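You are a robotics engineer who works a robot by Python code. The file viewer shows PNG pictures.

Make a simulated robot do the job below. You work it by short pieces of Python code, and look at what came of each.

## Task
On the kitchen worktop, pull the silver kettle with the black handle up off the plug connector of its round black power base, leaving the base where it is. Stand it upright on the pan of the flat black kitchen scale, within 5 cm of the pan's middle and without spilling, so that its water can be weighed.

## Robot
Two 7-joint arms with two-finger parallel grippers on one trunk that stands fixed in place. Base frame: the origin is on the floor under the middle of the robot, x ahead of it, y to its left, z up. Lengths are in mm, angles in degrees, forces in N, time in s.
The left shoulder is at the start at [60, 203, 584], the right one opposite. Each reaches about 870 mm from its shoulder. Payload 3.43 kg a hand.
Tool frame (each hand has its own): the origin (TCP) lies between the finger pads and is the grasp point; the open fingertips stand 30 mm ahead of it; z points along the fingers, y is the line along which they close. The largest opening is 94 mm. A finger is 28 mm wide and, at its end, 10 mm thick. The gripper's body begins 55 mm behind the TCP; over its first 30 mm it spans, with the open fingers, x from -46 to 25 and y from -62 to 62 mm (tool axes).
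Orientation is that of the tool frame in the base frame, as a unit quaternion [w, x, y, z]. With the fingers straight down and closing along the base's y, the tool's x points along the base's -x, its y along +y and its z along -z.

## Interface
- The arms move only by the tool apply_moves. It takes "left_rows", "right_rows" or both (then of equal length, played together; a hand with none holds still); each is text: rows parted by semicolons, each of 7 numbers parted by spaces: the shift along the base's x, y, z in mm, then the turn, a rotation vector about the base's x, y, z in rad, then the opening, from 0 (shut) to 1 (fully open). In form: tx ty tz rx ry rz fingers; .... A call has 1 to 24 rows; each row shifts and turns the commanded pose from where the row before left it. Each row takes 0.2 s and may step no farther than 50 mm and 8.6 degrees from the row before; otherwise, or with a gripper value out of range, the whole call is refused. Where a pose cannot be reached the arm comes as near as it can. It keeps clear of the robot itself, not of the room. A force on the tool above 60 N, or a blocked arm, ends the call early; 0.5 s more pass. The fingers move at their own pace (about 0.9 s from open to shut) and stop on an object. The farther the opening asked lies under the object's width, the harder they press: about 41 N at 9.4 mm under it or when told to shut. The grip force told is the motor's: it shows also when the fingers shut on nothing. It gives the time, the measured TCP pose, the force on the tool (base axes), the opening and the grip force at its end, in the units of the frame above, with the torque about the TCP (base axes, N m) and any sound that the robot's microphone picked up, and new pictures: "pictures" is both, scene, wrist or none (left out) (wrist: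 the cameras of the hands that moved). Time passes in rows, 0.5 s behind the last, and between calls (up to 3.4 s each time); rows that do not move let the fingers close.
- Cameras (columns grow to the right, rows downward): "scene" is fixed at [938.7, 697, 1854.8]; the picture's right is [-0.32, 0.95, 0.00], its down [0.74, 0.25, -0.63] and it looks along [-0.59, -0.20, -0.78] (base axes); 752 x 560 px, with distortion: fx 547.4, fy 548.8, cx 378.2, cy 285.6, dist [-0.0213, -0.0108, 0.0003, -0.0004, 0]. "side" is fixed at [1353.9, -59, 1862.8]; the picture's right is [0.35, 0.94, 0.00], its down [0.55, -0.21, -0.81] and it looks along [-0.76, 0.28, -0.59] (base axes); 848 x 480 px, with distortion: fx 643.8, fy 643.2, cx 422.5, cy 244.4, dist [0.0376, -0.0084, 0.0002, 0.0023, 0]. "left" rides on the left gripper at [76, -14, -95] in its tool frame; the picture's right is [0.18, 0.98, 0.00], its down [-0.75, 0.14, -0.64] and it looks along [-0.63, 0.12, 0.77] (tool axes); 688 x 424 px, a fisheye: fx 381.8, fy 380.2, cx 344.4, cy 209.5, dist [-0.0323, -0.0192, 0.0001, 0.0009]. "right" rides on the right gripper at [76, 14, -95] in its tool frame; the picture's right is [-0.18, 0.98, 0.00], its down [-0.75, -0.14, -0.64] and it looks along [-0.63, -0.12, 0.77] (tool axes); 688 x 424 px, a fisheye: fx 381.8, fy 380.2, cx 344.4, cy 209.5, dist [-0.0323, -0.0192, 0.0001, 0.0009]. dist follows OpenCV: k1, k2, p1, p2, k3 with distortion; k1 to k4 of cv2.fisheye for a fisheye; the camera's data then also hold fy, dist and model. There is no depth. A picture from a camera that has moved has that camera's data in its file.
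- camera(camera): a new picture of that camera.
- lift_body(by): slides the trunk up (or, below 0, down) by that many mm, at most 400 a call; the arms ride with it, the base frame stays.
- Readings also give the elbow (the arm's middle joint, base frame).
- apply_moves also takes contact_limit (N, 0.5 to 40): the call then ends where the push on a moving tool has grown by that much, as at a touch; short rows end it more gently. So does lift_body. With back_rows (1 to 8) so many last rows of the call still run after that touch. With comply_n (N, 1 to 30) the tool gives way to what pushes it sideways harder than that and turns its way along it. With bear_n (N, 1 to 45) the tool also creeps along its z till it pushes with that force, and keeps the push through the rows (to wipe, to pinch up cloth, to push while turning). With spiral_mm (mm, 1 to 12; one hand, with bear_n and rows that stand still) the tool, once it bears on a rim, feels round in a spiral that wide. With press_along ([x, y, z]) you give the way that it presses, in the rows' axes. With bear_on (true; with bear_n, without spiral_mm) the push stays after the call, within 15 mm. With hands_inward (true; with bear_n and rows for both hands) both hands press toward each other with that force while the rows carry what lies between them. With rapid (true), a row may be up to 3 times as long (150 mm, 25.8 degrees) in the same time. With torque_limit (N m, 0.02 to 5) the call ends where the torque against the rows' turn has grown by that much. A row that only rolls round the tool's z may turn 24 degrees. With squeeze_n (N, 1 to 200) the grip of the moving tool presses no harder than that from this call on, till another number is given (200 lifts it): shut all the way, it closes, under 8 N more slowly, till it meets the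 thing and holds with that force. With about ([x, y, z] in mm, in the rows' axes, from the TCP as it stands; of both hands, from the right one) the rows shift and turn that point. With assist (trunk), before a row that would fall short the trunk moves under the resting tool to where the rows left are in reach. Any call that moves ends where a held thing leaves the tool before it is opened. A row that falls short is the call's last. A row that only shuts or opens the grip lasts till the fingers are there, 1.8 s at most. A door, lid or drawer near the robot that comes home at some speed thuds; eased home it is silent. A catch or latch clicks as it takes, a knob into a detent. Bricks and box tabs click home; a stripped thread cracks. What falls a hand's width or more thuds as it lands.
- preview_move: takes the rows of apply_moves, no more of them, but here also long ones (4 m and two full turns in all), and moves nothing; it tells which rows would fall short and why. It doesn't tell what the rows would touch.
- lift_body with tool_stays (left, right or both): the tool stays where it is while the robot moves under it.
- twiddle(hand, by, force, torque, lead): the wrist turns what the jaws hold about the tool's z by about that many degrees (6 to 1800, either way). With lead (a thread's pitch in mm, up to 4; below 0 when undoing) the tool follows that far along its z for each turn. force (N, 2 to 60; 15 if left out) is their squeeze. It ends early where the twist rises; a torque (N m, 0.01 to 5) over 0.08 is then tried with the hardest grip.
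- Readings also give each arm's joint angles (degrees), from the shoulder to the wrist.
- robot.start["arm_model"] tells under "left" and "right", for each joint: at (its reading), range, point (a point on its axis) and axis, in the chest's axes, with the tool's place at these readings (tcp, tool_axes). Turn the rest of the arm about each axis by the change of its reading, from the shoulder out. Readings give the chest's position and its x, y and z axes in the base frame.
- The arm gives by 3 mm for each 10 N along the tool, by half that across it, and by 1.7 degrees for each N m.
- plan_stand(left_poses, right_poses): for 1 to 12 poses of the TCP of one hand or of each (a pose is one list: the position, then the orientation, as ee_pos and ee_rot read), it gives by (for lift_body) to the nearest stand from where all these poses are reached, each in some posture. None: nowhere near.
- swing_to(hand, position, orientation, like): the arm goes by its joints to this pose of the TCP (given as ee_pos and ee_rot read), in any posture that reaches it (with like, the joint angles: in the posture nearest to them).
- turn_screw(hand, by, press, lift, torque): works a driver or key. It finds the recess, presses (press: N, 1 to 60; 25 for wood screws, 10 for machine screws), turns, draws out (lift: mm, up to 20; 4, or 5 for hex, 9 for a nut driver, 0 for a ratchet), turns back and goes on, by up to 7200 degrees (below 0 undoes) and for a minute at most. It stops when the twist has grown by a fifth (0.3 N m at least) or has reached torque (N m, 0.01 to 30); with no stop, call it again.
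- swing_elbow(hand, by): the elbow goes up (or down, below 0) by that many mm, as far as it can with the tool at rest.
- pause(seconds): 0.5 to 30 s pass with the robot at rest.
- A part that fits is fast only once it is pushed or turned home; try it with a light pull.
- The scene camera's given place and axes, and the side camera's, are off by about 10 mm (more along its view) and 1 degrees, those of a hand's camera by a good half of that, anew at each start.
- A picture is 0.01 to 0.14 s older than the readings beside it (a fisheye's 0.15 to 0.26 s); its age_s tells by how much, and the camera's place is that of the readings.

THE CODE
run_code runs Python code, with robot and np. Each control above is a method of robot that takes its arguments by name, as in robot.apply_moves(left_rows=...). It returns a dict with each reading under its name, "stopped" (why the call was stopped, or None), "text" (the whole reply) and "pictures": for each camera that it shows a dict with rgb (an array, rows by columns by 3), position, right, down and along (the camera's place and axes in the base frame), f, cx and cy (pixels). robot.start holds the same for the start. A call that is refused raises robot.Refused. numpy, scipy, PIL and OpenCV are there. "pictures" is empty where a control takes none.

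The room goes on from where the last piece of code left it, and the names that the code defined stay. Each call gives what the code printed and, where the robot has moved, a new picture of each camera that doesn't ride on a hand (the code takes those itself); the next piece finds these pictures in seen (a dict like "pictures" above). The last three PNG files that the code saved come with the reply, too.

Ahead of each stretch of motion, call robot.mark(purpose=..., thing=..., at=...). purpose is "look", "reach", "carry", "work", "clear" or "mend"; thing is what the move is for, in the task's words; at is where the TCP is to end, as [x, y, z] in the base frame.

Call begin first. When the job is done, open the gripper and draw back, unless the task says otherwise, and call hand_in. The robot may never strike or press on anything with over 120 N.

Request:
begin()

```text
The code runs in /workdir/runs/start0.
clock: 0.0
left_ee_pos: [423.6, 202.7, 856.5]
left_ee_rot: [-0.001, 0.0, 1.0, 0.0]
left_wrist_force: [-0.3, 0.3, -0.7]
left_torque: [0.01, 0.01, 0.0]
left_opening: 94.1
left_gripper_force: 0.2
left_joint angles: [-21.8, 11.3, 3.4, 63.1, -20.5, 113.0, 18.3]
left_elbow: [153.7, 277.8, 907.8]
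right_ee_pos: [424.5, -202.6, 858.6]
right_ee_rot: [0.0, -0.001, 1.0, 0.0]
right_wrist_force: [-0.4, 0.2, -0.2]
right_torque: [0.0, 0.01, 0.0]
right_opening: 94.1
right_gripper_force: 0.0
right_joint angles: [-46.6, 12.5, -29.8, 62.9, -14.0, 111.5, 12.5]
right_elbow: [145.1, -253.7, 916.0]
trunk travel left (down, up): [-139.0, 111.0]
chest position: [0.8, 0.8, 583.0]
chest axes: [[1.0, 0.0, -0.0019], [0.0, 1.0, -0.0001], [0.0019, 0.0001, 1.0]]
at 0 s; pictures: scene, side
```

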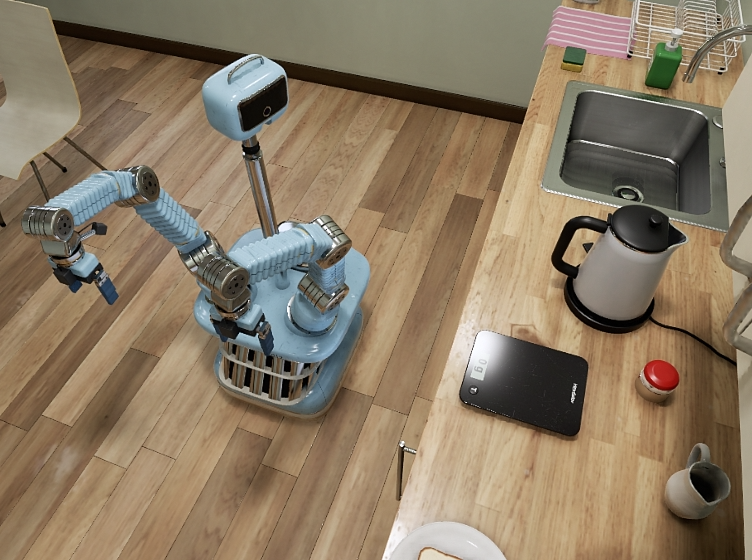

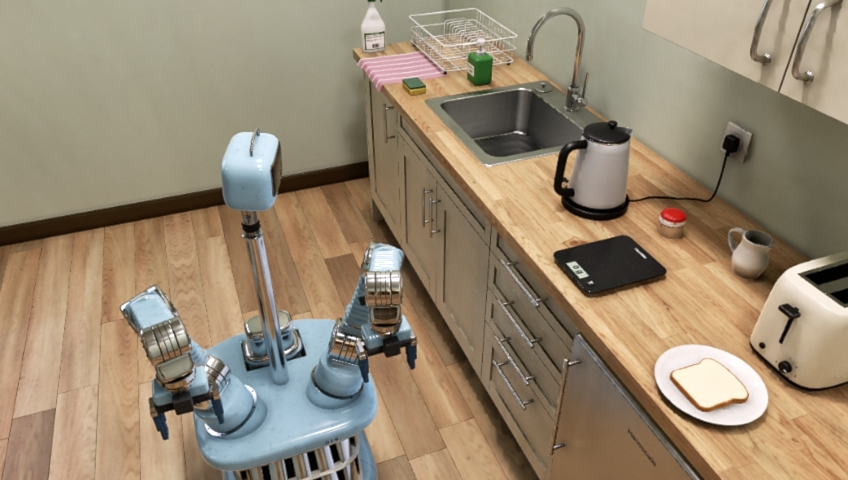

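```python
import cv2, json
from PIL import Image
print(robot.start.keys())
print(robot.start['arm_model'])
P={}
for c in ['scene','side','left','right']:
    r=robot.camera(camera=c)
    P[c]=r['pictures'][c]
    print(c,{k:v for k,v in P[c].items() if k!='rgb'})
    Image.fromarray(P[c]['rgb']).save(f'{c}0.png')
def crop(p,box,s,name):
    im=Image.fromarray(p['rgb']).crop(box)
    im=im.resize((im.width*s,im.height*s),Image.LANCZOS); im.save(name)
crop(P['scene'],(440,180,752,450),4,'a.png')
crop(P['side'],(530,100,720,310),5,'b.png')
```

```text
dict_keys(['stopped', 'text', 'clock', 'left_ee_pos', 'left_ee_rot', 'left_wrist_force', 'left_torque', 'left_opening', 'left_gripper_force', 'left_joint angles', 'left_elbow', 'right_ee_pos', 'right_ee_rot', 'right_wrist_force', 'right_torque', 'right_opening', 'right_gripper_force', 'right_joint angles', 'right_elbow', 'trunk travel left (down, up)', 'chest position', 'chest axes', 'pictures', 'arm_model'])
{'left': {'at': [-21.77, 11.28, 3.4, 63.14, -20.46, 113.01, 18.3], 'range': [[-129.0, 129.0], [-84.0, 118.0], [-147.0, 147.0], [2.0, 147.0], [-164.0, 164.0], [-115.0, 115.0], [-172.0, 172.0]], 'point': [[59.2, 147.3, -150.9], [58.9, 202.8, 1.2], [77.4, 230.4, 98.6], [153.0, 278.0, 324.6], [232.7, 265.0, 396.0], [420.7, 202.7, 480.7], [420.9, 202.7, 410.7]], 'axis': [[-0.0018, 0.3428, 0.9394], [0.3715, 0.8724, -0.3177], [-0.1798, -0.268, -0.9465], [0.4249, 0.8466, -0.3205], [-0.8727, 0.289, -0.3934], [0.314, 0.9494, 0.0009], [-0.0029, 0.0, 1.0]], 'slides': [False, False, False, False, False, False, False], 'tcp': [421.3, 202.7, 275.7], 'tool_axes': [[-1.0, 0.0, -0.0029], [0.0, 1.0, 0.0], [0.0029, 0.0, -1.0]]}, 'right': {'at': [-46.56, 12.52, -29.76, 62.93, -13.99, 111.5, 12.51], 'range': [[-129.0, 129.0], [-84.0, 118.0],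 [-147.0, 147.0], [2.0, 147.0], [-164.0, 164.0], [-115.0, 115.0], [-172.0, 172.0]], 'point': [[59.2, -147.3, -150.9], [58.9, -202.9, 1.2], [74.0, -222.1, 101.2], [143.8, -255.3, 331.6], [224.9, -246.2, 402.0], [420.3, -202.8, 481.7], [420.5, -202.8, 411.7]], 'axis': [[0.0018, 0.343, -0.9394], [-0.7266, 0.6458, 0.2344], [0.1472, -0.1869, 0.9713], [-0.2976, 0.9281, 0.2237], [0.9069, 0.2017, 0.3699], [-0.2167, 0.9762, -0.001], [0.0038, -0.0002, -1.0]], 'slides': [False, False, False, False, False, False, False], 'tcp': [421.0, -202.8, 276.7], 'tool_axes': [[-1.0, -0.0001, -0.0038], [-0.0001, 1.0, -0.0002], [0.0038, -0.0002, -1.0]]}}
scene {'position': array([ 938.7,  697. , 1854.8]), 'right': array([-0.3234,  0.9463,  0.    ]), 'down': array([ 0.7373,  0.2519, -0.6269]), 'along': array([-0.5932, -0.2027, -0.7791]), 'f': 547.4, 'cx': 378.2, 'cy': 285.6, 'fy': 548.8, 'dist': array([-0.0213, -0.0108,  0.0003, -0.0004,  0.    ]), 'model': 'radial', 'age_s': 0.042}
side {'position': array([1353.9,  -59. , 1862.8]), 'right': array([0.3501, 0.9367, 0.    ]), 'down': array([ 0.5518, -0.2062, -0.808 ]), 'along': array([-0.7569,  0.2829, -0.5891]), 'f': 643.8, 'cx': 422.5, 'cy': 244.4, 'fy': 643.2, 'dist': array([ 0.0376, -0.0084,  0.0002,  0.0023,  0.    ]), 'model': 'radial', 'age_s': 0.046}
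left {'position': array([349. , 187.4, 951.4]), 'right': array([-1.832e-01,  9.831e-01, -1.000e-04]), 'down': array([0.7543, 0.1406, 0.6413]), 'along': array([ 0.6304,  0.1173, -0.7673]), 'f': 381.8, 'cx': 344.4, 'cy': 209.5, 'fy': 380.2, 'dist': array([-0.0323, -0.0192,  0.0001,  0.0009]), 'model': 'fisheye', 'age_s': 0.171}
right {'position': array([ 348.5, -188.8,  952.4]), 'right': array([1.851e-01, 9.827e-01, 1.000e-04]), 'down': array([ 0.7533, -0.1419,  0.6421]), 'along': array([ 0.6311, -0.1188, -0.7666]), 'f': 381.8, 'cx': 344.4, 'cy': 209.5, 'fy': 380.2, 'dist': array([-0.0323, -0.0192,  0.0001,  0.0009]), 'model': 'fisheye', 'age_s': 0.215}
at 0 s; pictures: right0.png, a.png, b.png
```

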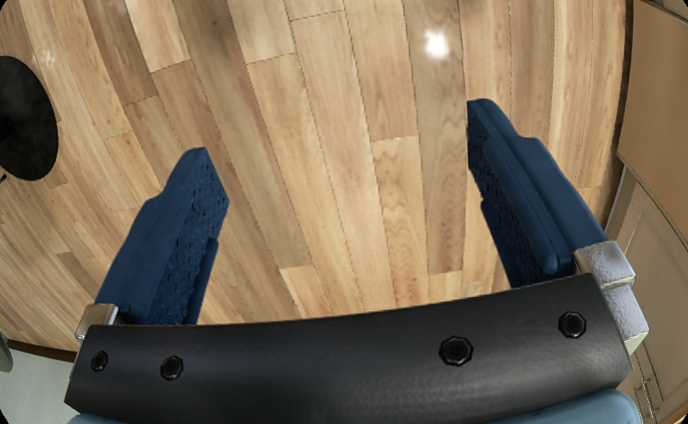

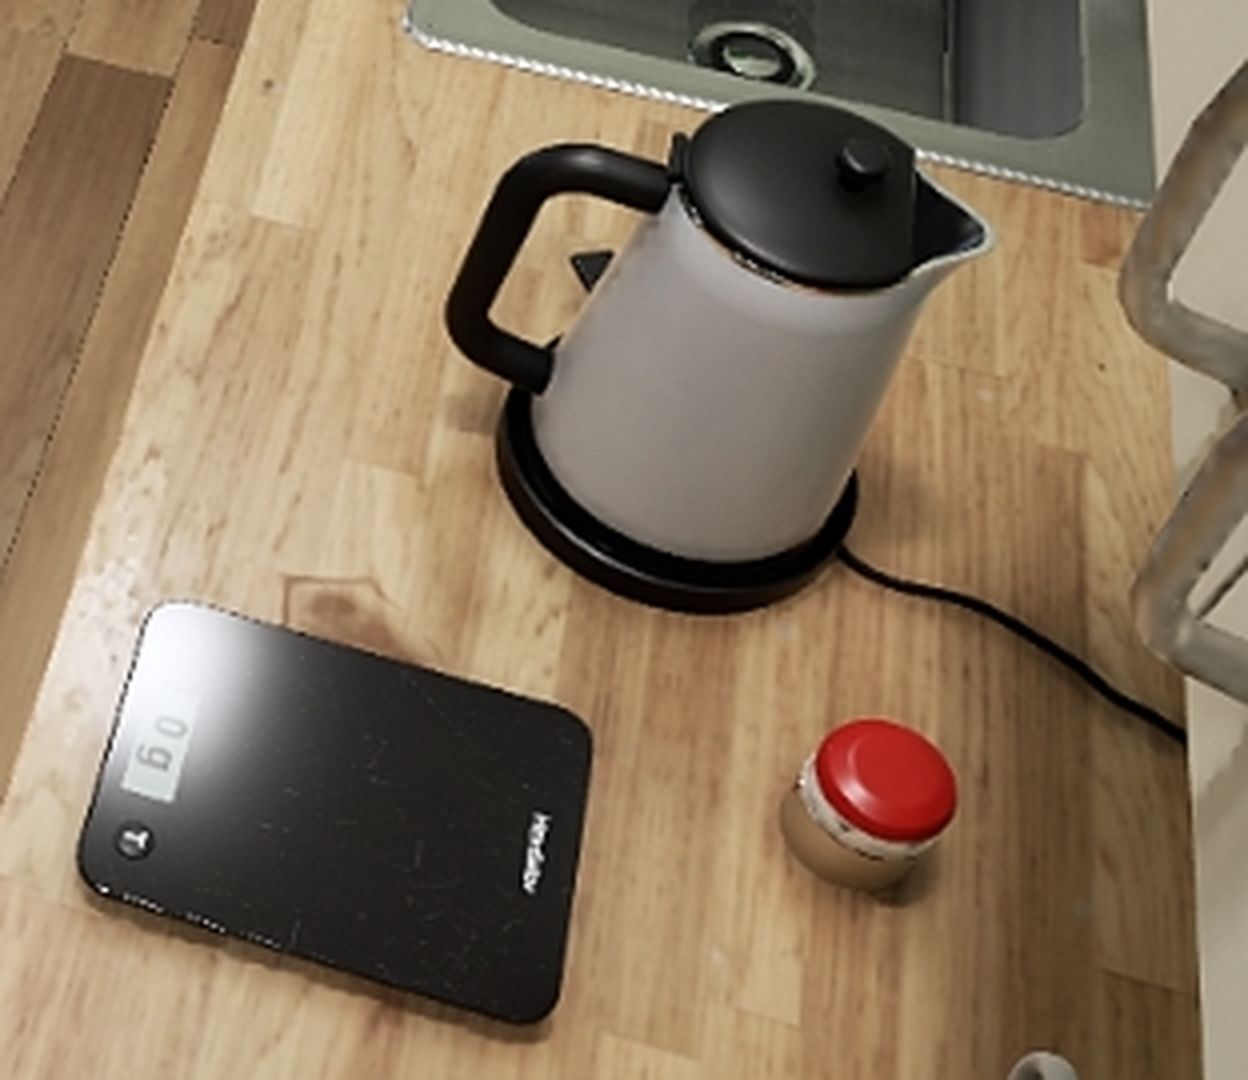

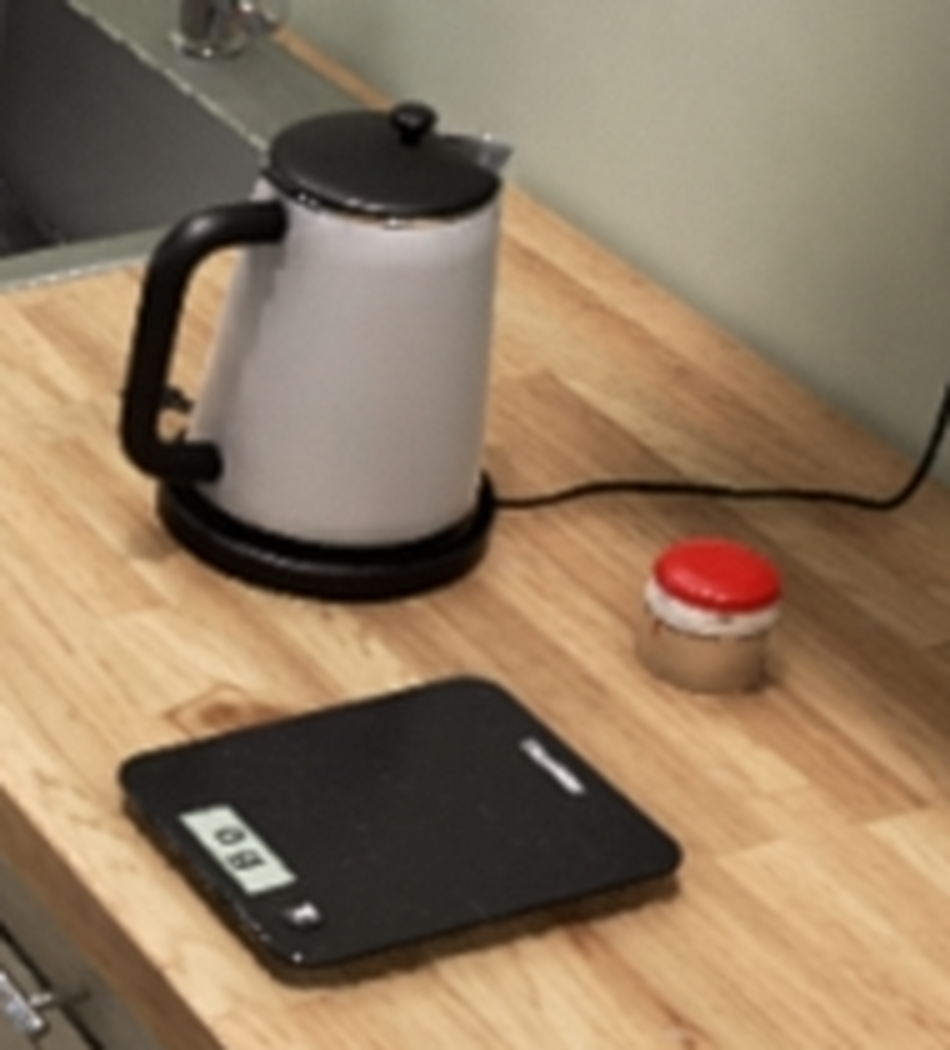

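```python
from scipy.spatial.transform import Rotation as Rot
np.set_printoptions(precision=1,suppress=True)
def KD(p): return np.array([[p['f'],0,p['cx']],[0,p['fy'],p['cy']],[0,0,1.]]),np.array(p['dist'],float)
def Rm(p):
    M=np.array([p['right'],p['down'],p['along']],float)
    u,s,vt=np.linalg.svd(M); return u@vt
def ray(p,uv):
    K,D=KD(p); a=np.array(uv,float).reshape(1,1,2)
    n=(cv2.fisheye.undistortPoints(a,K,D) if p['model']=='fisheye' else cv2.undistortPoints(a,K,D)).ravel()
    d=Rm(p).T@np.array([n[0],n[1],1]); return np.array(p['position'],float),d/np.linalg.norm(d)
def proj(p,X):
    K,D=KD(p); X=np.atleast_2d(np.array(X,float)); c=((X-p['position'])@Rm(p).T).reshape(-1,1,3)
    z=np.zeros(3)
    o=(cv2.fisheye.projectPoints(c,z,z,K,D) if p['model']=='fisheye' else cv2.projectPoints(c,z,z,K,D))[0]
    return o.reshape(-1,2)
def tri(*obs):
    A=np.zeros((3,3));b=np.zeros(3);rs=[ray(p,uv) for p,uv in obs]
    for o,d in rs:
        M=np.eye(3)-np.outer(d,d);A+=M;b+=M@o
    X=np.linalg.solve(A,b)
    return X,[round(float(np.linalg.norm(np.cross(X-o,d))),1) for o,d in rs]
def onz(p,uv,z):
    o,d=ray(p,uv); return o+d*(z-o[2])/d[2]
A=lambda x,y:(440+(x+.5)/4-.5,180+(y+.5)/4-.5)
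B=lambda x,y:(530+(x+.5)/5-.5,100+(y+.5)/5-.5)
S,T=P['scene'],P['side']
pairs={'knob':((864,155),(413,113)),'spout':((993,240),(513,148)),'redlid':((887,775),(717,569)),
'tare':((133,838),(303,913)),'dispBL':((123,791),(252,897)),'dispBR':((173,802),(294,881)),'logo':((537,852),(552,766)),
'hand_top':((668,190),(283,222)),'hand_bot':((548,372),(215,463)),'hcornerT':((535,175),(183,240)),'hcornerB':((470,325),(143,452)),
'knot':((335,607),(220,714)),'sc1':((160,605),(120,772)),'sc2':((585,718),(472,678)),'sc3':((548,1018),(682,862)),'sc4':((85,885),(298,968))}
for k,(a,b) in pairs.items(): print(k,*tri((S,A(*a)),(T,B(*b))))
for h in ['left','right']:
    t=np.array(robot.start[h+'_ee_pos'])
    for dy in (-52,52):
        X=t+[0,dy,-30]; print(h,dy,proj(S,X),proj(T,X))
crop(S,(20,190,330,380),4,'a.png');crop(T,(110,270,440,460),4,'b.png')
Image.fromarray(P['left']['rgb']).save('c.png')
```

```text
knob [  54.1  958.8 1119.2] [3.9, 3.9]
spout [  48.6 1033.7 1082.2] [2.7, 2.7]
redlid [ 265.5 1042.1  936.4] [2.0, 2.0]
tare [406.1 707.1 913.7] [2.0, 2.0]
dispBL [379.3 697.2 906.4] [2.9, 2.9]
dispBR [377.2 721.4 907.1] [2.3, 2.3]
logo [341.6 893.6 902.3] [0.4, 0.4]
hand_top [  63.   881.  1075.6] [5.8, 5.8]
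hand_bot [ 64.9 862.1 931.2] [5.0, 5.0]
hcornerT [  75.   815.  1080.3] [2.8, 2.8]
hcornerB [ 63.1 814.7 948.7] [6.4, 6.4]
knot [221.2 779.5 884.4] [2.8, 2.8]
sc1 [265.6 691.6 903. ] [4.8, 4.8]
sc2 [251.5 910.8 892.7] [0.6, 0.6]
sc3 [423.7 908.8 898.4] [0.8, 0.8]
sc4 [431.8 690.6 904.8] [1.0, 1.0]
left -52 [[220.9 342.9]] [[361.9 376. ]]
left 52 [[263.  355.9]] [[407.9 363.4]]
right -52 [[ 70.7 295.9]] [[160.6 431.5]]
right 52 [[107.  307.3]] [[216.  416.1]]
at 0 s; pictures: a.png, b.png, c.png
```

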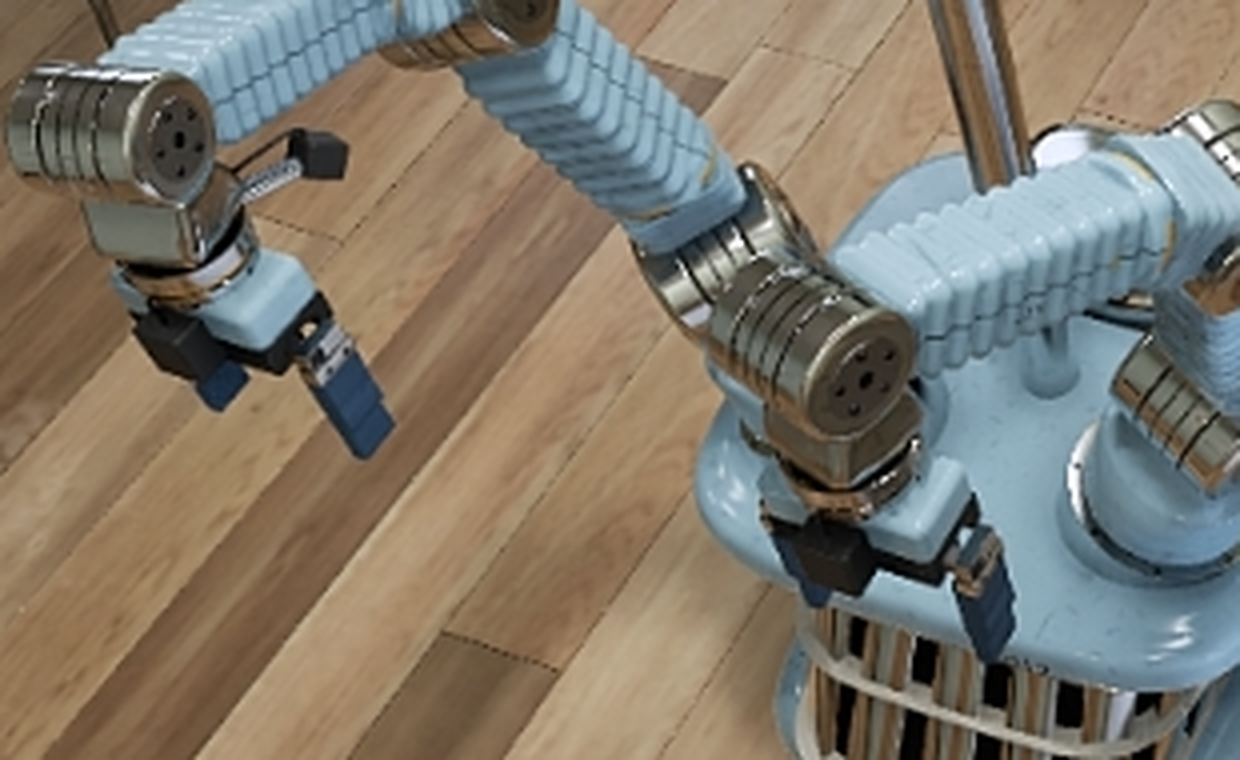

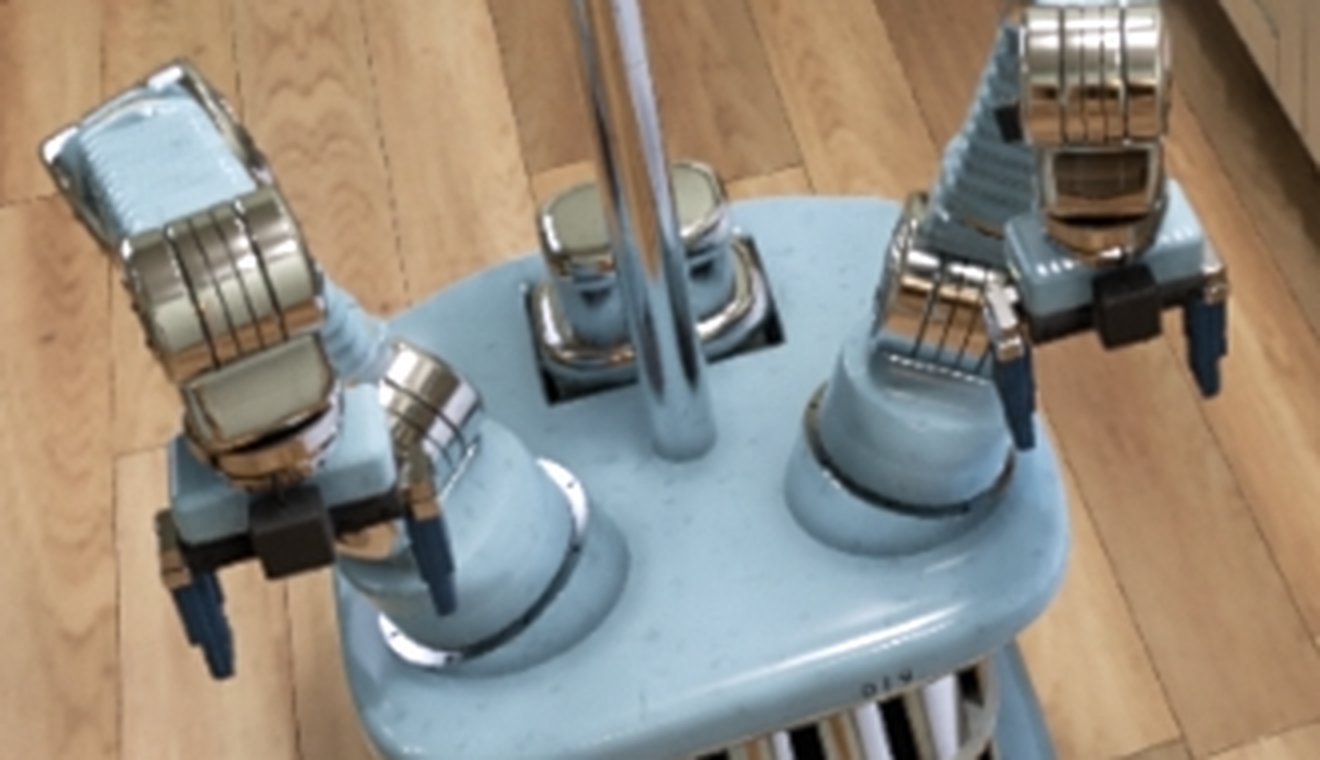

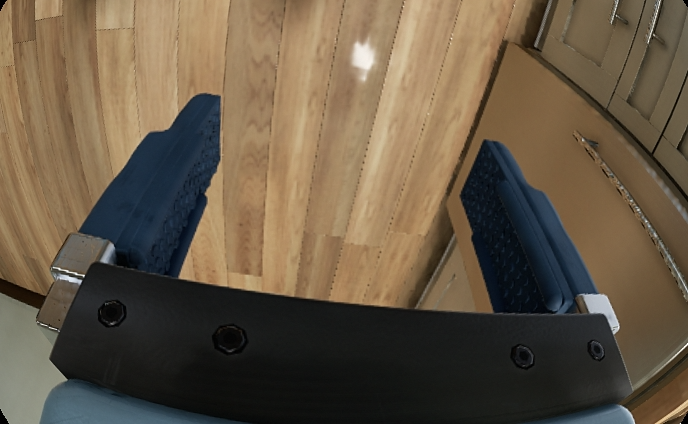

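```python
from scipy.optimize import least_squares
def adj(p,v):
    q=dict(p); R=Rot.from_rotvec(np.radians(v[3:6])).as_matrix(); M=Rm(p)@R.T
    q['position']=np.array(p['position'])+v[:3]; q['right'],q['down'],q['along']=M; return q
cS=lambda x,y:(20+(x+.5)/4-.5,190+(y+.5)/4-.5)
cT=lambda x,y:(110+(x+.5)/4-.5,270+(y+.5)/4-.5)
L0=np.array(robot.start['left_ee_pos']);R0=np.array(robot.start['right_ee_pos'])
known=[(0,L0+[0,52,-30],cS(999,652)),(0,R0+[0,52,-30],cS(378,441)),(0,R0+[0,-52,-30],cS(231,394)),
(1,L0+[0,-52,-30],cT(1024,440)),(1,L0+[0,52,-30],cT(1209,388)),(1,R0+[0,-52,-30],cT(222,668)),(1,R0+[0,52,-30],cT(445,604))]
matches=[(A(*pairs[k][0]),B(*pairs[k][1])) for k in ['knob','spout','redlid','tare','dispBL','dispBR','logo','knot']]
matches+=[((574,55),(414,83)),((677,32),(481,41))]
def BA():
    def res(v):
        C=[adj(S,v[:6]),adj(T,v[6:])]; r=list(v[:3]/10)+list(v[3:6]/.7)+list(v[6:9]/10)+list(v[9:]/.7)
        for i,X,uv in known: r+=list((proj(C[i],X)[0]-uv)/1.0)
        zs=[]
        for a,b in matches:
            X,_=tri((C[0],a),(C[1],b)); zs.append(X[2]); r+=list((proj(C[0],X)[0]-a)/.7)+list((proj(C[1],X)[0]-b)/.7)
        r+=[(zs[4]-zs[6])/3,(zs[5]-zs[6])/3]
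        return np.array(r)
    s=least_squares(res,np.zeros(12),diff_step=None,x_scale=[10]*3+[1]*3+[10]*3+[1]*3); print(s.x,s.cost); print(s.fun[12:12+2*len(known)])
    return adj(S,s.x[:6]),adj(T,s.x[6:])
S2,T2=BA()
for k,(a,b) in pairs.items(): print(k,*tri((S2,A(*a)),(T2,B(*b))))
def avg(c,n=6):
    ims=[robot.camera(camera=c)['pictures'][c] for i in range(n)]
    q=dict(ims[-1]); q['rgb']=np.mean([i['rgb'] for i in ims],0).round().astype(np.uint8); return q
Sa,Ta=avg('scene'),avg('side')
def cropg(p,box,s,name,g=0.6,pts=None):
    a=(255*(p['rgb']/255.)**g).astype(np.uint8)
    im=Image.fromarray(a).crop(box); im=np.array(im.resize((im.width*s,im.height*s),Image.BICUBIC))
    if pts is not None:
        for u,v in pts: cv2.circle(im,(int((u-box[0]+.5)*s),int((v-box[1]+.5)*s)),2,(255,0,0),-1)
    Image.fromarray(im).save(name)
cropg(Sa,(540,195,700,345),7,'a.png');cropg(Ta,(545,112,645,228),9,'b.png')
```

```text
[-11.1  -5.2 -13.4  -0.1  -0.4   1.1   4.9  -5.6   2.5  -0.2   0.5  -0.2] 6.0767135704524655
[ 0.3 -0.8 -0.5  0.6  0.2  0.4 -0.1  0.2 -0.6  0.3  0.5 -0.3 -0.2 -0.1]
knob [ 108.1  915.9 1156.4] [0.6, 0.6]
spout [ 105.4  984.4 1123.7] [0.8, 0.8]
redlid [ 296.7 1003.2  973. ] [0.5, 0.5]
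tare [422.3 689.5 936.5] [0.4, 0.4]
dispBL [396.9 679.3 930.1] [0.1, 0.1]
dispBR [395.1 702.7 931.4] [0.1, 0.1]
logo [363.7 866.4 932.1] [0.5, 0.5]
hand_top [ 111.2  845.1 1111. ] [1.8, 1.8]
hand_bot [108.9 828.3 970.1] [1.3, 1.3]
hcornerT [ 119.9  783.9 1113.2] [1.9, 1.9]
hcornerB [106.1 783.8 985.6] [2.0, 2.0]
knot [250.1 754.5 916.5] [0.3, 0.3]
sc1 [290.2 671.5 930.9] [0.8, 0.8]
sc2 [280.5 879.8 926.9] [0.2, 0.2]
sc3 [440.1 883.6 924.8] [0.1, 0.1]
sc4 [446.3 674.1 926.5] [1.4, 1.4]
at 0 s; pictures: a.png, b.png
```

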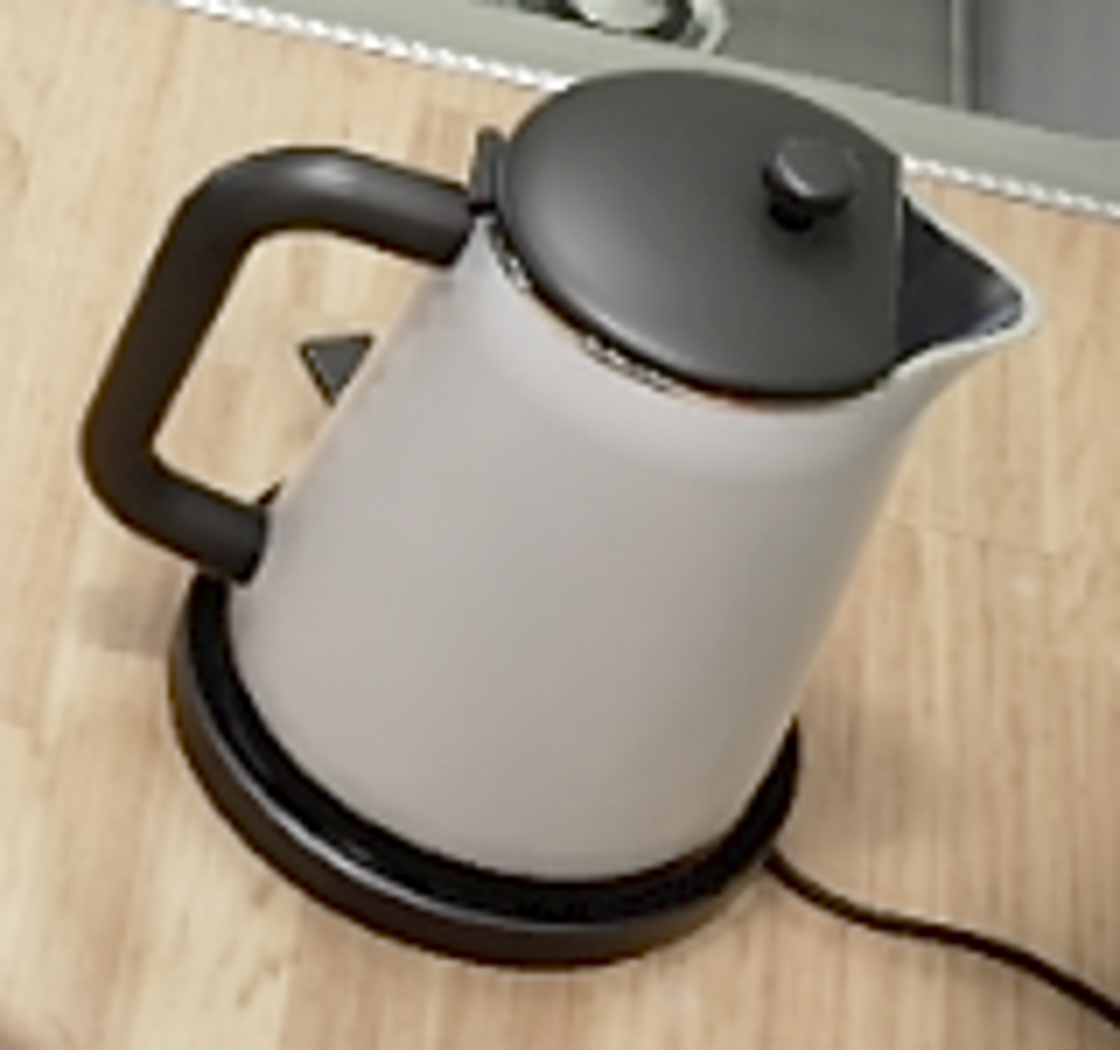

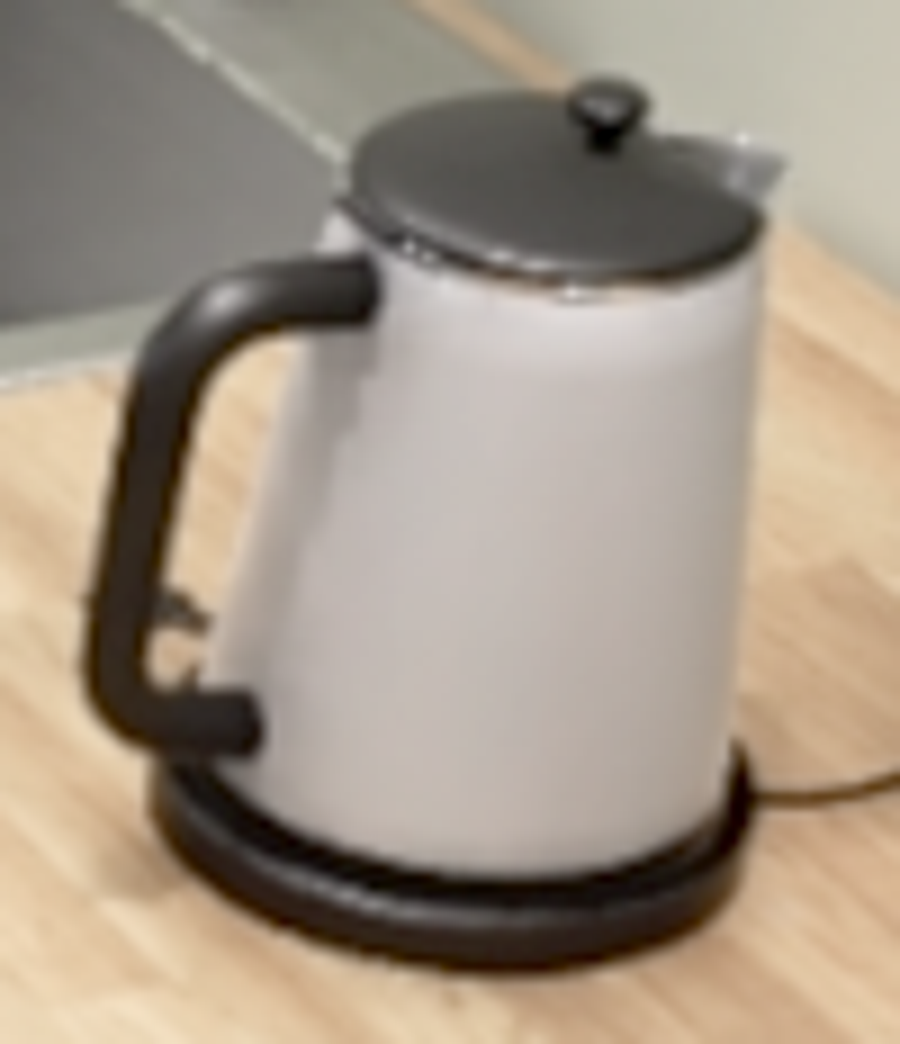

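```python
a7=lambda x,y:(540+(x+.5)/7-.5,195+(y+.5)/7-.5)
b9=lambda x,y:(545+(x+.5)/9-.5,112+(y+.5)/9-.5)
circ={'lid':([(508,175),(530,112),(600,76),(680,68),(780,86),(860,125),(550,265),(620,335),(710,385),(810,400),(870,385)],[(352,175),(390,120),(460,95),(530,90),(400,232),(480,266),(580,282),(680,275),(745,245),(765,212)]),
'bodybot':([(232,620),(255,700),(330,790),(430,852),(560,882),(660,868),(725,830)],[(245,800),(320,845),(420,875),(520,882),(620,865),(700,822)]),
'basebot':([(172,715),(215,810),(300,895),(420,952),(550,970),(660,950),(740,895)],[(150,820),(200,890),(300,943),(420,970),(520,972),(640,945),(720,893),(745,845)])}
def fitc(C0,C1):
    out={}
    for k,(pa,pb) in circ.items():
        ob=[(C0,a7(*q)) for q in pa]+[(C1,b9(*q)) for q in pb]
        f=lambda v:[np.linalg.norm(onz(p,uv,v[2])[:2]-v[:2])-v[3] for p,uv in ob]
        s=least_squares(f,[100,900,1000,70]); print(k,s.x,np.abs(s.fun).max()); out[k]=s.x
    return out
cc=fitc(S2,T2)
hS=[(458,225),(400,207),(330,187),(270,192),(220,225),(180,300),(140,380),(118,440),(130,490),(190,522),(250,545)]
hT=[(372,290),(300,292),(240,300),(195,335),(165,400),(145,500),(125,600),(117,670),(135,715),(190,725),(250,725)]
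def onx(p,uv,x):
    o,d=ray(p,uv); return o+d*(x-o[0])/d[0]
for q in hS: print(onx(S2,a7(*q),112))
print()
for q in hT: print(onx(T2,b9(*q),112))
print('edge',[onz(S2,q,912) for q in [(384,558),(470,290),(520,130)]],[onz(T2,q,912) for q in [(497,222),(600,345),(700,465)]])
Rg=np.array([[0,0,-1],[-1,0,0],[0,1,0.]]).T
def quat(R): q=Rot.from_matrix(R).as_quat(); return [q[3],*q[:3]]
def rotm(q): return Rot.from_quat([*q[1:],q[0]]).as_matrix()
qg=quat(Rg);print(qg)
print(robot.plan_stand(left_poses=[[115,680,1112]+qg,[112,812,1112]+qg,[112,812,1170]+qg,[365,700,1160]+qg,[365,700,1105]+qg]))
rv=Rot.from_matrix(Rg@rotm(robot.start['left_ee_rot']).T).as_rotvec()
d=np.array([115,680,1112])-L0
print(robot.preview_move(left_rows=' '.join(f'{x:.4f}' for x in [*d,*rv,0.6])))
```

```text
lid [ 101.9  908.8 1127.4   59.5] 3.244552166676641
bodybot [104.6 906.3 943.1  77.5] 1.2513078196170824
basebot [107.5 902.8 920.7  89.9] 4.227384397967114
[ 112.   841.1 1114. ]
[ 112.   825.6 1115.4]
[ 112.   806.9 1116.4]
[ 112.   792.9 1109.8]
[ 112.   783.8 1094. ]
[ 112.   780.9 1063.4]
[ 112.   778.4 1029.4]
[ 112.   778.6 1003.6]
[112.  786.8 984.6]
[112.  806.2 977.8]
[112.  824.5 974.7]

[ 112.   844.9 1110.4]
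[ 112.   821.  1114.3]
[ 112.   801.5 1115.5]
[ 112.   788.4 1107.1]
[ 112.   781.5 1088. ]
[ 112.   779.4 1056.4]
[ 112.   777.3 1024.1]
[ 112.   777.8 1000.6]
[112.  786.  983.6]
[112.  805.5 975.9]
[112.  826.4 971.3]
edge [array([741.6, 630.4, 912. ]), array([180.2, 626.6, 912. ]), array([-421.4,  620.6,  912. ])] [array([ 90.2, 619.2, 912. ]), array([581.6, 614.6, 912. ]), array([885.9, 610.2, 912. ])]
[np.float64(-0.5), np.float64(0.5), np.float64(-0.5), np.float64(-0.5)]
{'stopped': None, 'text': 'by: None', 'by': None, 'pictures': {}}
{'stopped': None, 'text': 'every row is in reach', 'every row is in reach': '', 'pictures': {}}
at 0 s; pictures: scene, side
```

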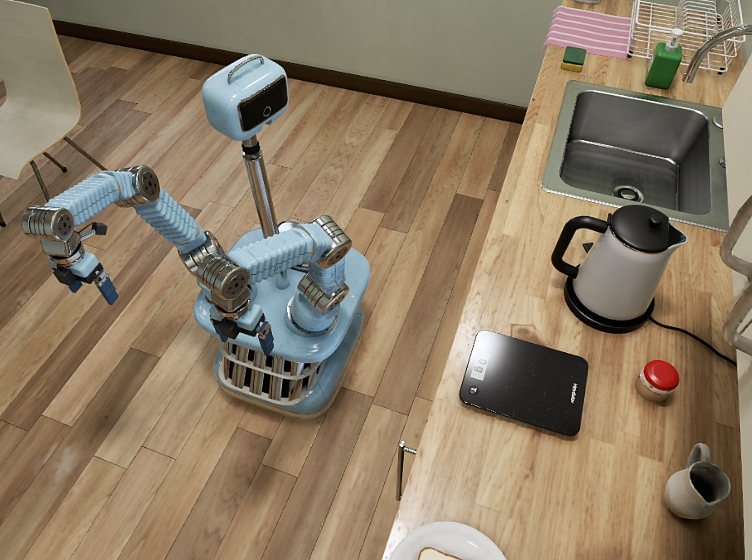

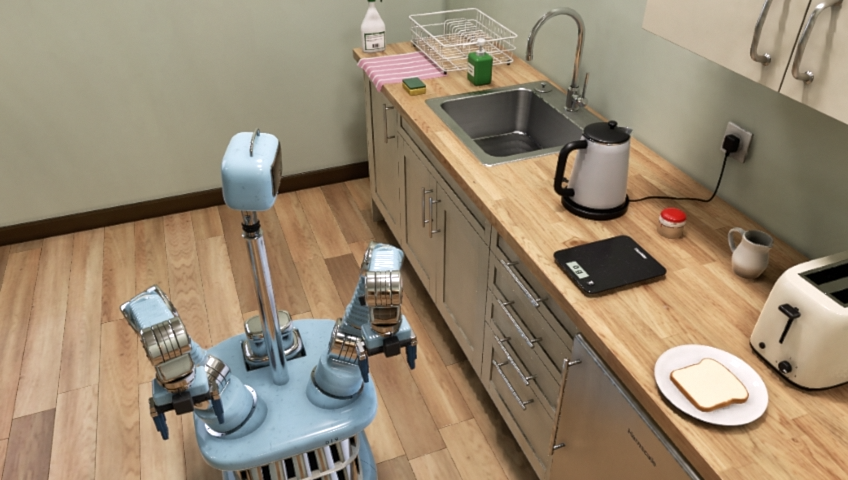

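```python
qg=[float(x) for x in qg]
for p in [[115,680,1112],[112,812,1112],[112,812,1145],[112,812,1170],[365,700,1160],[365,700,1105],[112,785,1050],[112,785,1100]]:
    print(p,robot.plan_stand(left_poses=[p+qg])['text'])
AM=robot.start['arm_model']['left'];CH=np.array(robot.start['chest position'])
def fk(q,lift=0):
    R=np.eye(3);t=np.zeros(3);pts=[]
    for i in range(7):
        p=np.array(AM['point'][i]);a=np.array(AM['axis'][i]);a=a/np.linalg.norm(a)
        pts.append(R@p+t+CH+[0,0,lift])
        Ri=Rot.from_rotvec(a*np.radians(q[i]-AM['at'][i])).as_matrix()
        t=t+R@(p-Ri@p);R=R@Ri
    return R@np.array(AM['tcp'])+t+CH+[0,0,lift],R@np.array(AM['tool_axes']).T,pts
for e in (2,10,20,30,40,63):
    q=list(AM['at']);q[3]=e;pts=fk(q)[2];print(e,np.linalg.norm(pts[5]-pts[1]))
lo,hi=np.array(AM['range']).T
def ik(p,R,q0,lift=0):
    def f(q):
        a,b,_=fk(q,lift); return np.r_[a-p,300*Rot.from_matrix(b@R.T).as_rotvec(),.02*(q-q0)]
    s=least_squares(f,np.clip(q0,lo+.1,hi-.1),bounds=(lo,hi)); return s.x,np.linalg.norm(s.fun[:6])
Rs=rotm(robot.start['left_ee_rot'])
q=np.array(AM['at']);p0=L0+[0,0,105]
for s in np.linspace(0,1,8):
    q,e=ik(p0+s*(np.array([115,680,1112])-p0),Rot.from_rotvec(rv*s).as_matrix()@Rs,q,105);print(q,round(e,1),fk(q,105)[2][3],fk(q,105)[2][5])
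for p in [[112,812,1112],[112,812,1170],[365,700,1160],[365,700,1105]]:
    q,e=ik(np.array(p),Rg,q,105);pts=fk(q,105)[2];print(p,q,round(e,1),pts[3],np.linalg.norm(pts[5]-pts[1]))
```

```text
[115, 680, 1112] by: 100.0
[112, 812, 1112] by: 100.0
[112, 812, 1145] by: 100.0
[112, 812, 1170] by: None
[365, 700, 1160] by: None
[365, 700, 1105] by: 100.0
[112, 785, 1050] by: 100.0
[112, 785, 1100] by: 100.0
2 661.1519822071267
10 663.8336906872717
20 662.644892757679
30 656.4208986308968
40 645.2093056126465
63 601.0275041385802
[-21.7  11.5   3.3  63.2 -20.3 112.9  18.3] 0.0 [ 155.3  278.3 1012.3] [ 424.   202.7 1166.5]
[-22.   -1.1   3.9  73.8 -33.5 109.4  23.4] 0.0 [  85.9  308.7 1016.8] [ 348.  233. 1182.]
[-20.4 -11.9   5.3  81.9 -46.9 106.8  27.2] 0.0 [  25.1  329.8 1008.5] [ 280.9  260.6 1185.9]
[-17.5 -21.4   5.5  88.4 -59.8 102.5  29.7] 0.0 [-29.  340.3 993.4] [ 224.8  289.  1179.7]
[-14.3 -29.5   3.3  93.5 -72.4  95.6  32.7] 0.0 [-74.4 342.  975.5] [ 180.6  321.9 1165.9]
[-11.6 -35.6  -1.6  96.8 -85.4  86.6  38.2] 0.0 [-107.5  339.6  958.8] [ 148.5  362.4 1147.6]
[-10.  -39.   -9.3  97.3 -99.7  77.   47.6] 0.0 [-124.8  338.9  947.6] [ 127.3  412.9 1128.5]
[ -10.7  -38.9  -19.5   93.6 -115.4   69.    61.4] 0.0 [-123.8  346.8  944. ] [ 115.  475. 1112.]
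[112, 812, 1112] [ -30.6  -32.   -45.9   68.6 -115.9   53.5   53.4] 0.0 [-65.3 405.9 939.3] 586.6924212136204
[112, 812, 1170] [ -41.5  -25.6  -50.3   49.6 -108.8   54.2   38.7] 0.0 [-17.3 412.1 953.2] 629.7713631364653
[365, 700, 1160] [-15.8  10.8 -50.5  48.3 -82.   55.8  61.2] 0.0 [ 150.4  320.9 1000.8] 632.255387300156
[365, 700, 1105] [-21.1   3.5 -48.3  66.4 -98.6  59.4  76.4] 0.0 [ 111.1  329.1 1006.6] 592.4700076948809
at 0 s; pictures: scene, side
```

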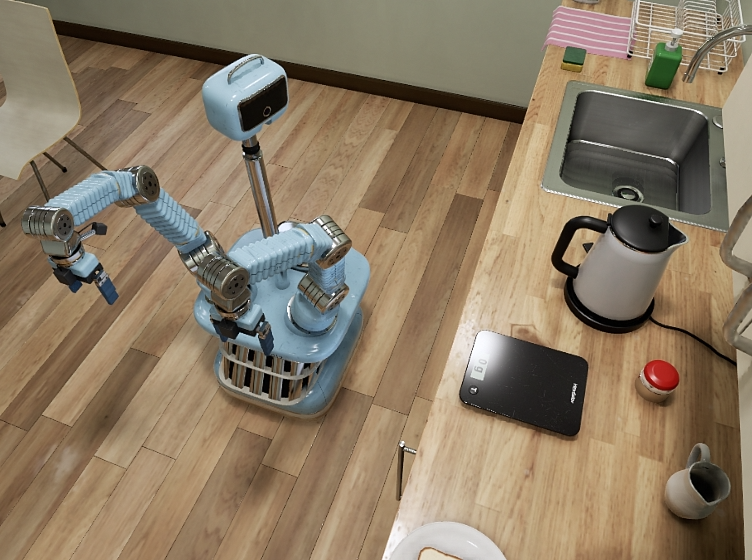

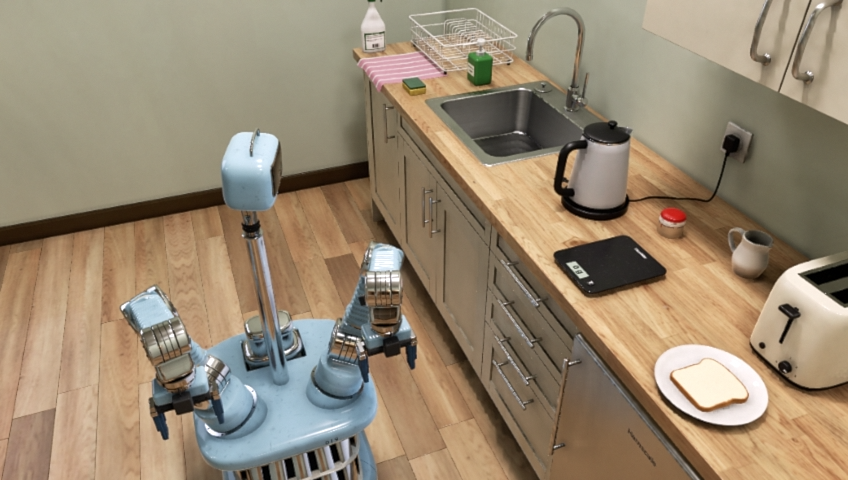

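```python
def tool(yaw,tilt):  # yaw about z from +y, tilt = fingers up
    return Rot.from_euler('z',yaw,degrees=True).as_matrix()@Rot.from_euler('x',tilt,degrees=True).as_matrix()@Rg
def ease(n,r=3):
    v=np.array([min(1,(i+1)/(r+1),(n-i)/(r+1)) for i in range(n)]); return np.r_[0,np.cumsum(v)/v.sum()]
def rows_from(ps,Rs_,gs):
    out=[]
    for i in range(1,len(ps)):
        d=ps[i]-ps[i-1]; w=Rot.from_matrix(Rs_[i]@Rs_[i-1].T).as_rotvec()
        out.append(' '.join([f'{x:.3f}' for x in d]+[f'{x:.5f}' for x in w]+[f'{gs[i]:.3f}']))
    return '; '.join(out)
def line(p0,R0_,p1,R1,g0,g1,n,r=3):
    s=ease(n,r);w=Rot.from_matrix(R1@R0_.T).as_rotvec();p0=np.array(p0,float);p1=np.array(p1,float)
    return rows_from([p0+t*(p1-p0) for t in s],[Rot.from_rotvec(w*t).as_matrix()@R0_ for t in s],[g0+t*(g1-g0) for t in s])
def pose(r): return np.array(r['left_ee_pos']),rotm(r['left_ee_rot'])
pre=[116,700,1100]
robot.mark(purpose='reach',thing='silver kettle with the black handle',at=pre)
r=robot.lift_body(by=103);print(r['text'])
rows=line(*pose(r),pre,tool(2,14),1,.65,20)
pv=robot.preview_move(left_rows=rows);print(pv['text'])
if 'every row is in reach' in pv['text']:
    r=robot.apply_moves(left_rows=rows,pictures='wrist');print(r['text'])
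    W1=r['pictures']['left'];r1=r
    cropg(W1,(0,0,688,424),2,'a.png',g=.8)
```

```text
clock: 1.9
left_ee_pos: [425.1, 202.9, 958.2]
left_ee_rot: [-0.001, 0.0, 1.0, 0.0]
left_wrist_force: [-0.6, -0.3, -0.4]
left_torque: [0.04, -0.02, -0.02]
left_opening: 94.1
left_gripper_force: 0.0
left_joint angles: [-22.1, 11.3, 2.9, 63.2, -20.3, 113.0, 18.2]
left_elbow: [155.9, 276.1, 1010.5]
right_ee_pos: [423.3, -203.1, 958.9]
right_ee_rot: [-0.001, -0.001, 1.0, 0.0]
right_wrist_force: [1.4, 0.6, -0.7]
right_torque: [-0.02, -0.02, 0.02]
right_opening: 94.1
right_gripper_force: 0.1
right_joint angles: [-46.2, 12.5, -29.3, 63.0, -14.1, 111.5, 12.6]
right_elbow: [142.4, -255.0, 1019.5]
trunk travel left (down, up): [-242.0, 8.0]
chest position: [0.9, -1.2, 686.6]
chest axes: [[1.0, 0.0, -0.002], [0.0, 1.0, -0.0001], [0.002, 0.0001, 1.0]]
every row is in reach
clock: 6.9
left_ee_pos: [114.1, 699.9, 1103.1]
left_ee_rot: [0.547, -0.444, 0.427, 0.568]
left_wrist_force: [-0.1, 0.4, -1.2]
left_torque: [-0.04, -0.03, 0.02]
left_opening: 60.1
left_gripper_force: 0.2
left_joint angles: [-15.6, -42.6, -27.5, 101.3, -138.2, 66.0, 74.4]
left_elbow: [-135.9, 365.1, 922.4]
right_ee_pos: [424.6, -201.9, 960.9]
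right_ee_rot: [0.0, -0.001, 1.0, -0.001]
right_wrist_force: [1.0, 0.9, 0.1]
right_torque: [-0.02, 0.0, -0.01]
right_opening: 94.1
right_gripper_force: 0.2
right_joint angles: [-46.1, 12.6, -29.3, 62.9, -14.0, 111.5, 12.5]
right_elbow: [146.8, -254.5, 1015.4]
left joints allow a turn about the tool's z of: [340.0, -130.0]
trunk travel left (down, up): [-242.0, 8.0]
chest position: [-0.7, 0.7, 687.4]
chest axes: [[1.0, 0.0, -0.0008], [0.0, 1.0, -0.0009], [0.0008, 0.0009, 1.0]]
at 7 s; pictures: scene, side, a.png
```

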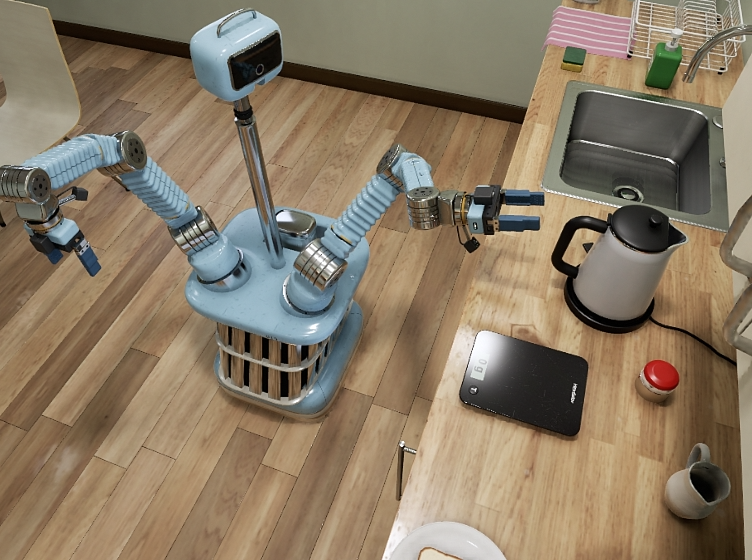

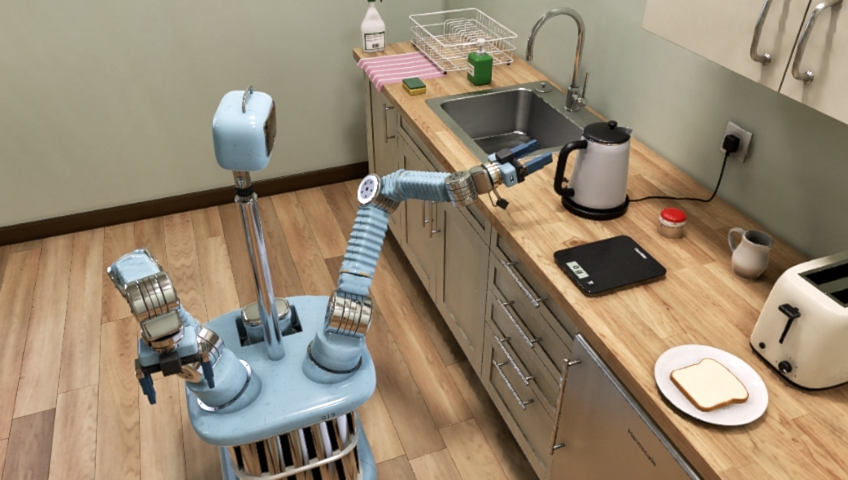

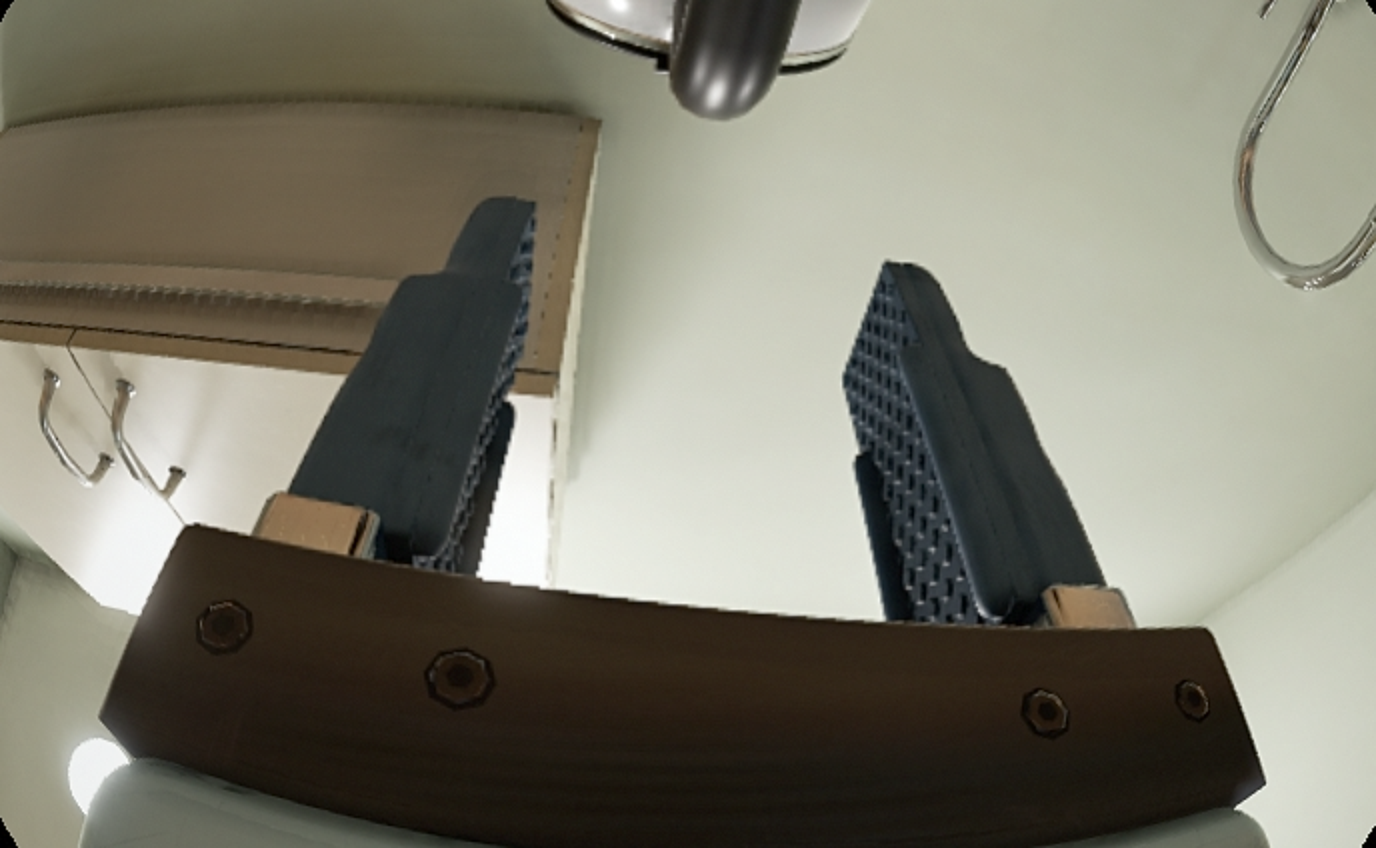

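```python
S1a,T1a=avg('scene'),avg('side');W1=avg('left',4)
p1,R1=pose(r1)
def fing(p,R,op):
    return np.array([p+R@np.array([x,s*(op/2+t),30]) for s in(-1,1) for x in(-11,11) for t in (0,10)])
F=fing(p1,R1,60.1)
cropg(S1a,(455,170,615,290),8,'a.png',pts=proj(S2,np.vstack([F,W1['position']])))
cropg(T1a,(480,120,610,220),10,'b.png',pts=proj(T2,np.vstack([F,W1['position']])))
th=np.radians(np.arange(0,360,10))
ring=lambda c:np.c_[c[0]+c[3]*np.cos(th),c[1]+c[3]*np.sin(th),np.full(len(th),c[2])]
H=np.array([onx(T2,b9(*q),112) for q in hT])
cropg(W1,(200,0,520,240),4,'c.png',pts=proj(W1,np.vstack([F,H,ring(cc['lid'])])))
print(W1['position'])
```

```text
[ 130.4  626.6 1005.9]
at 7 s; pictures: a.png, b.png, c.png
```

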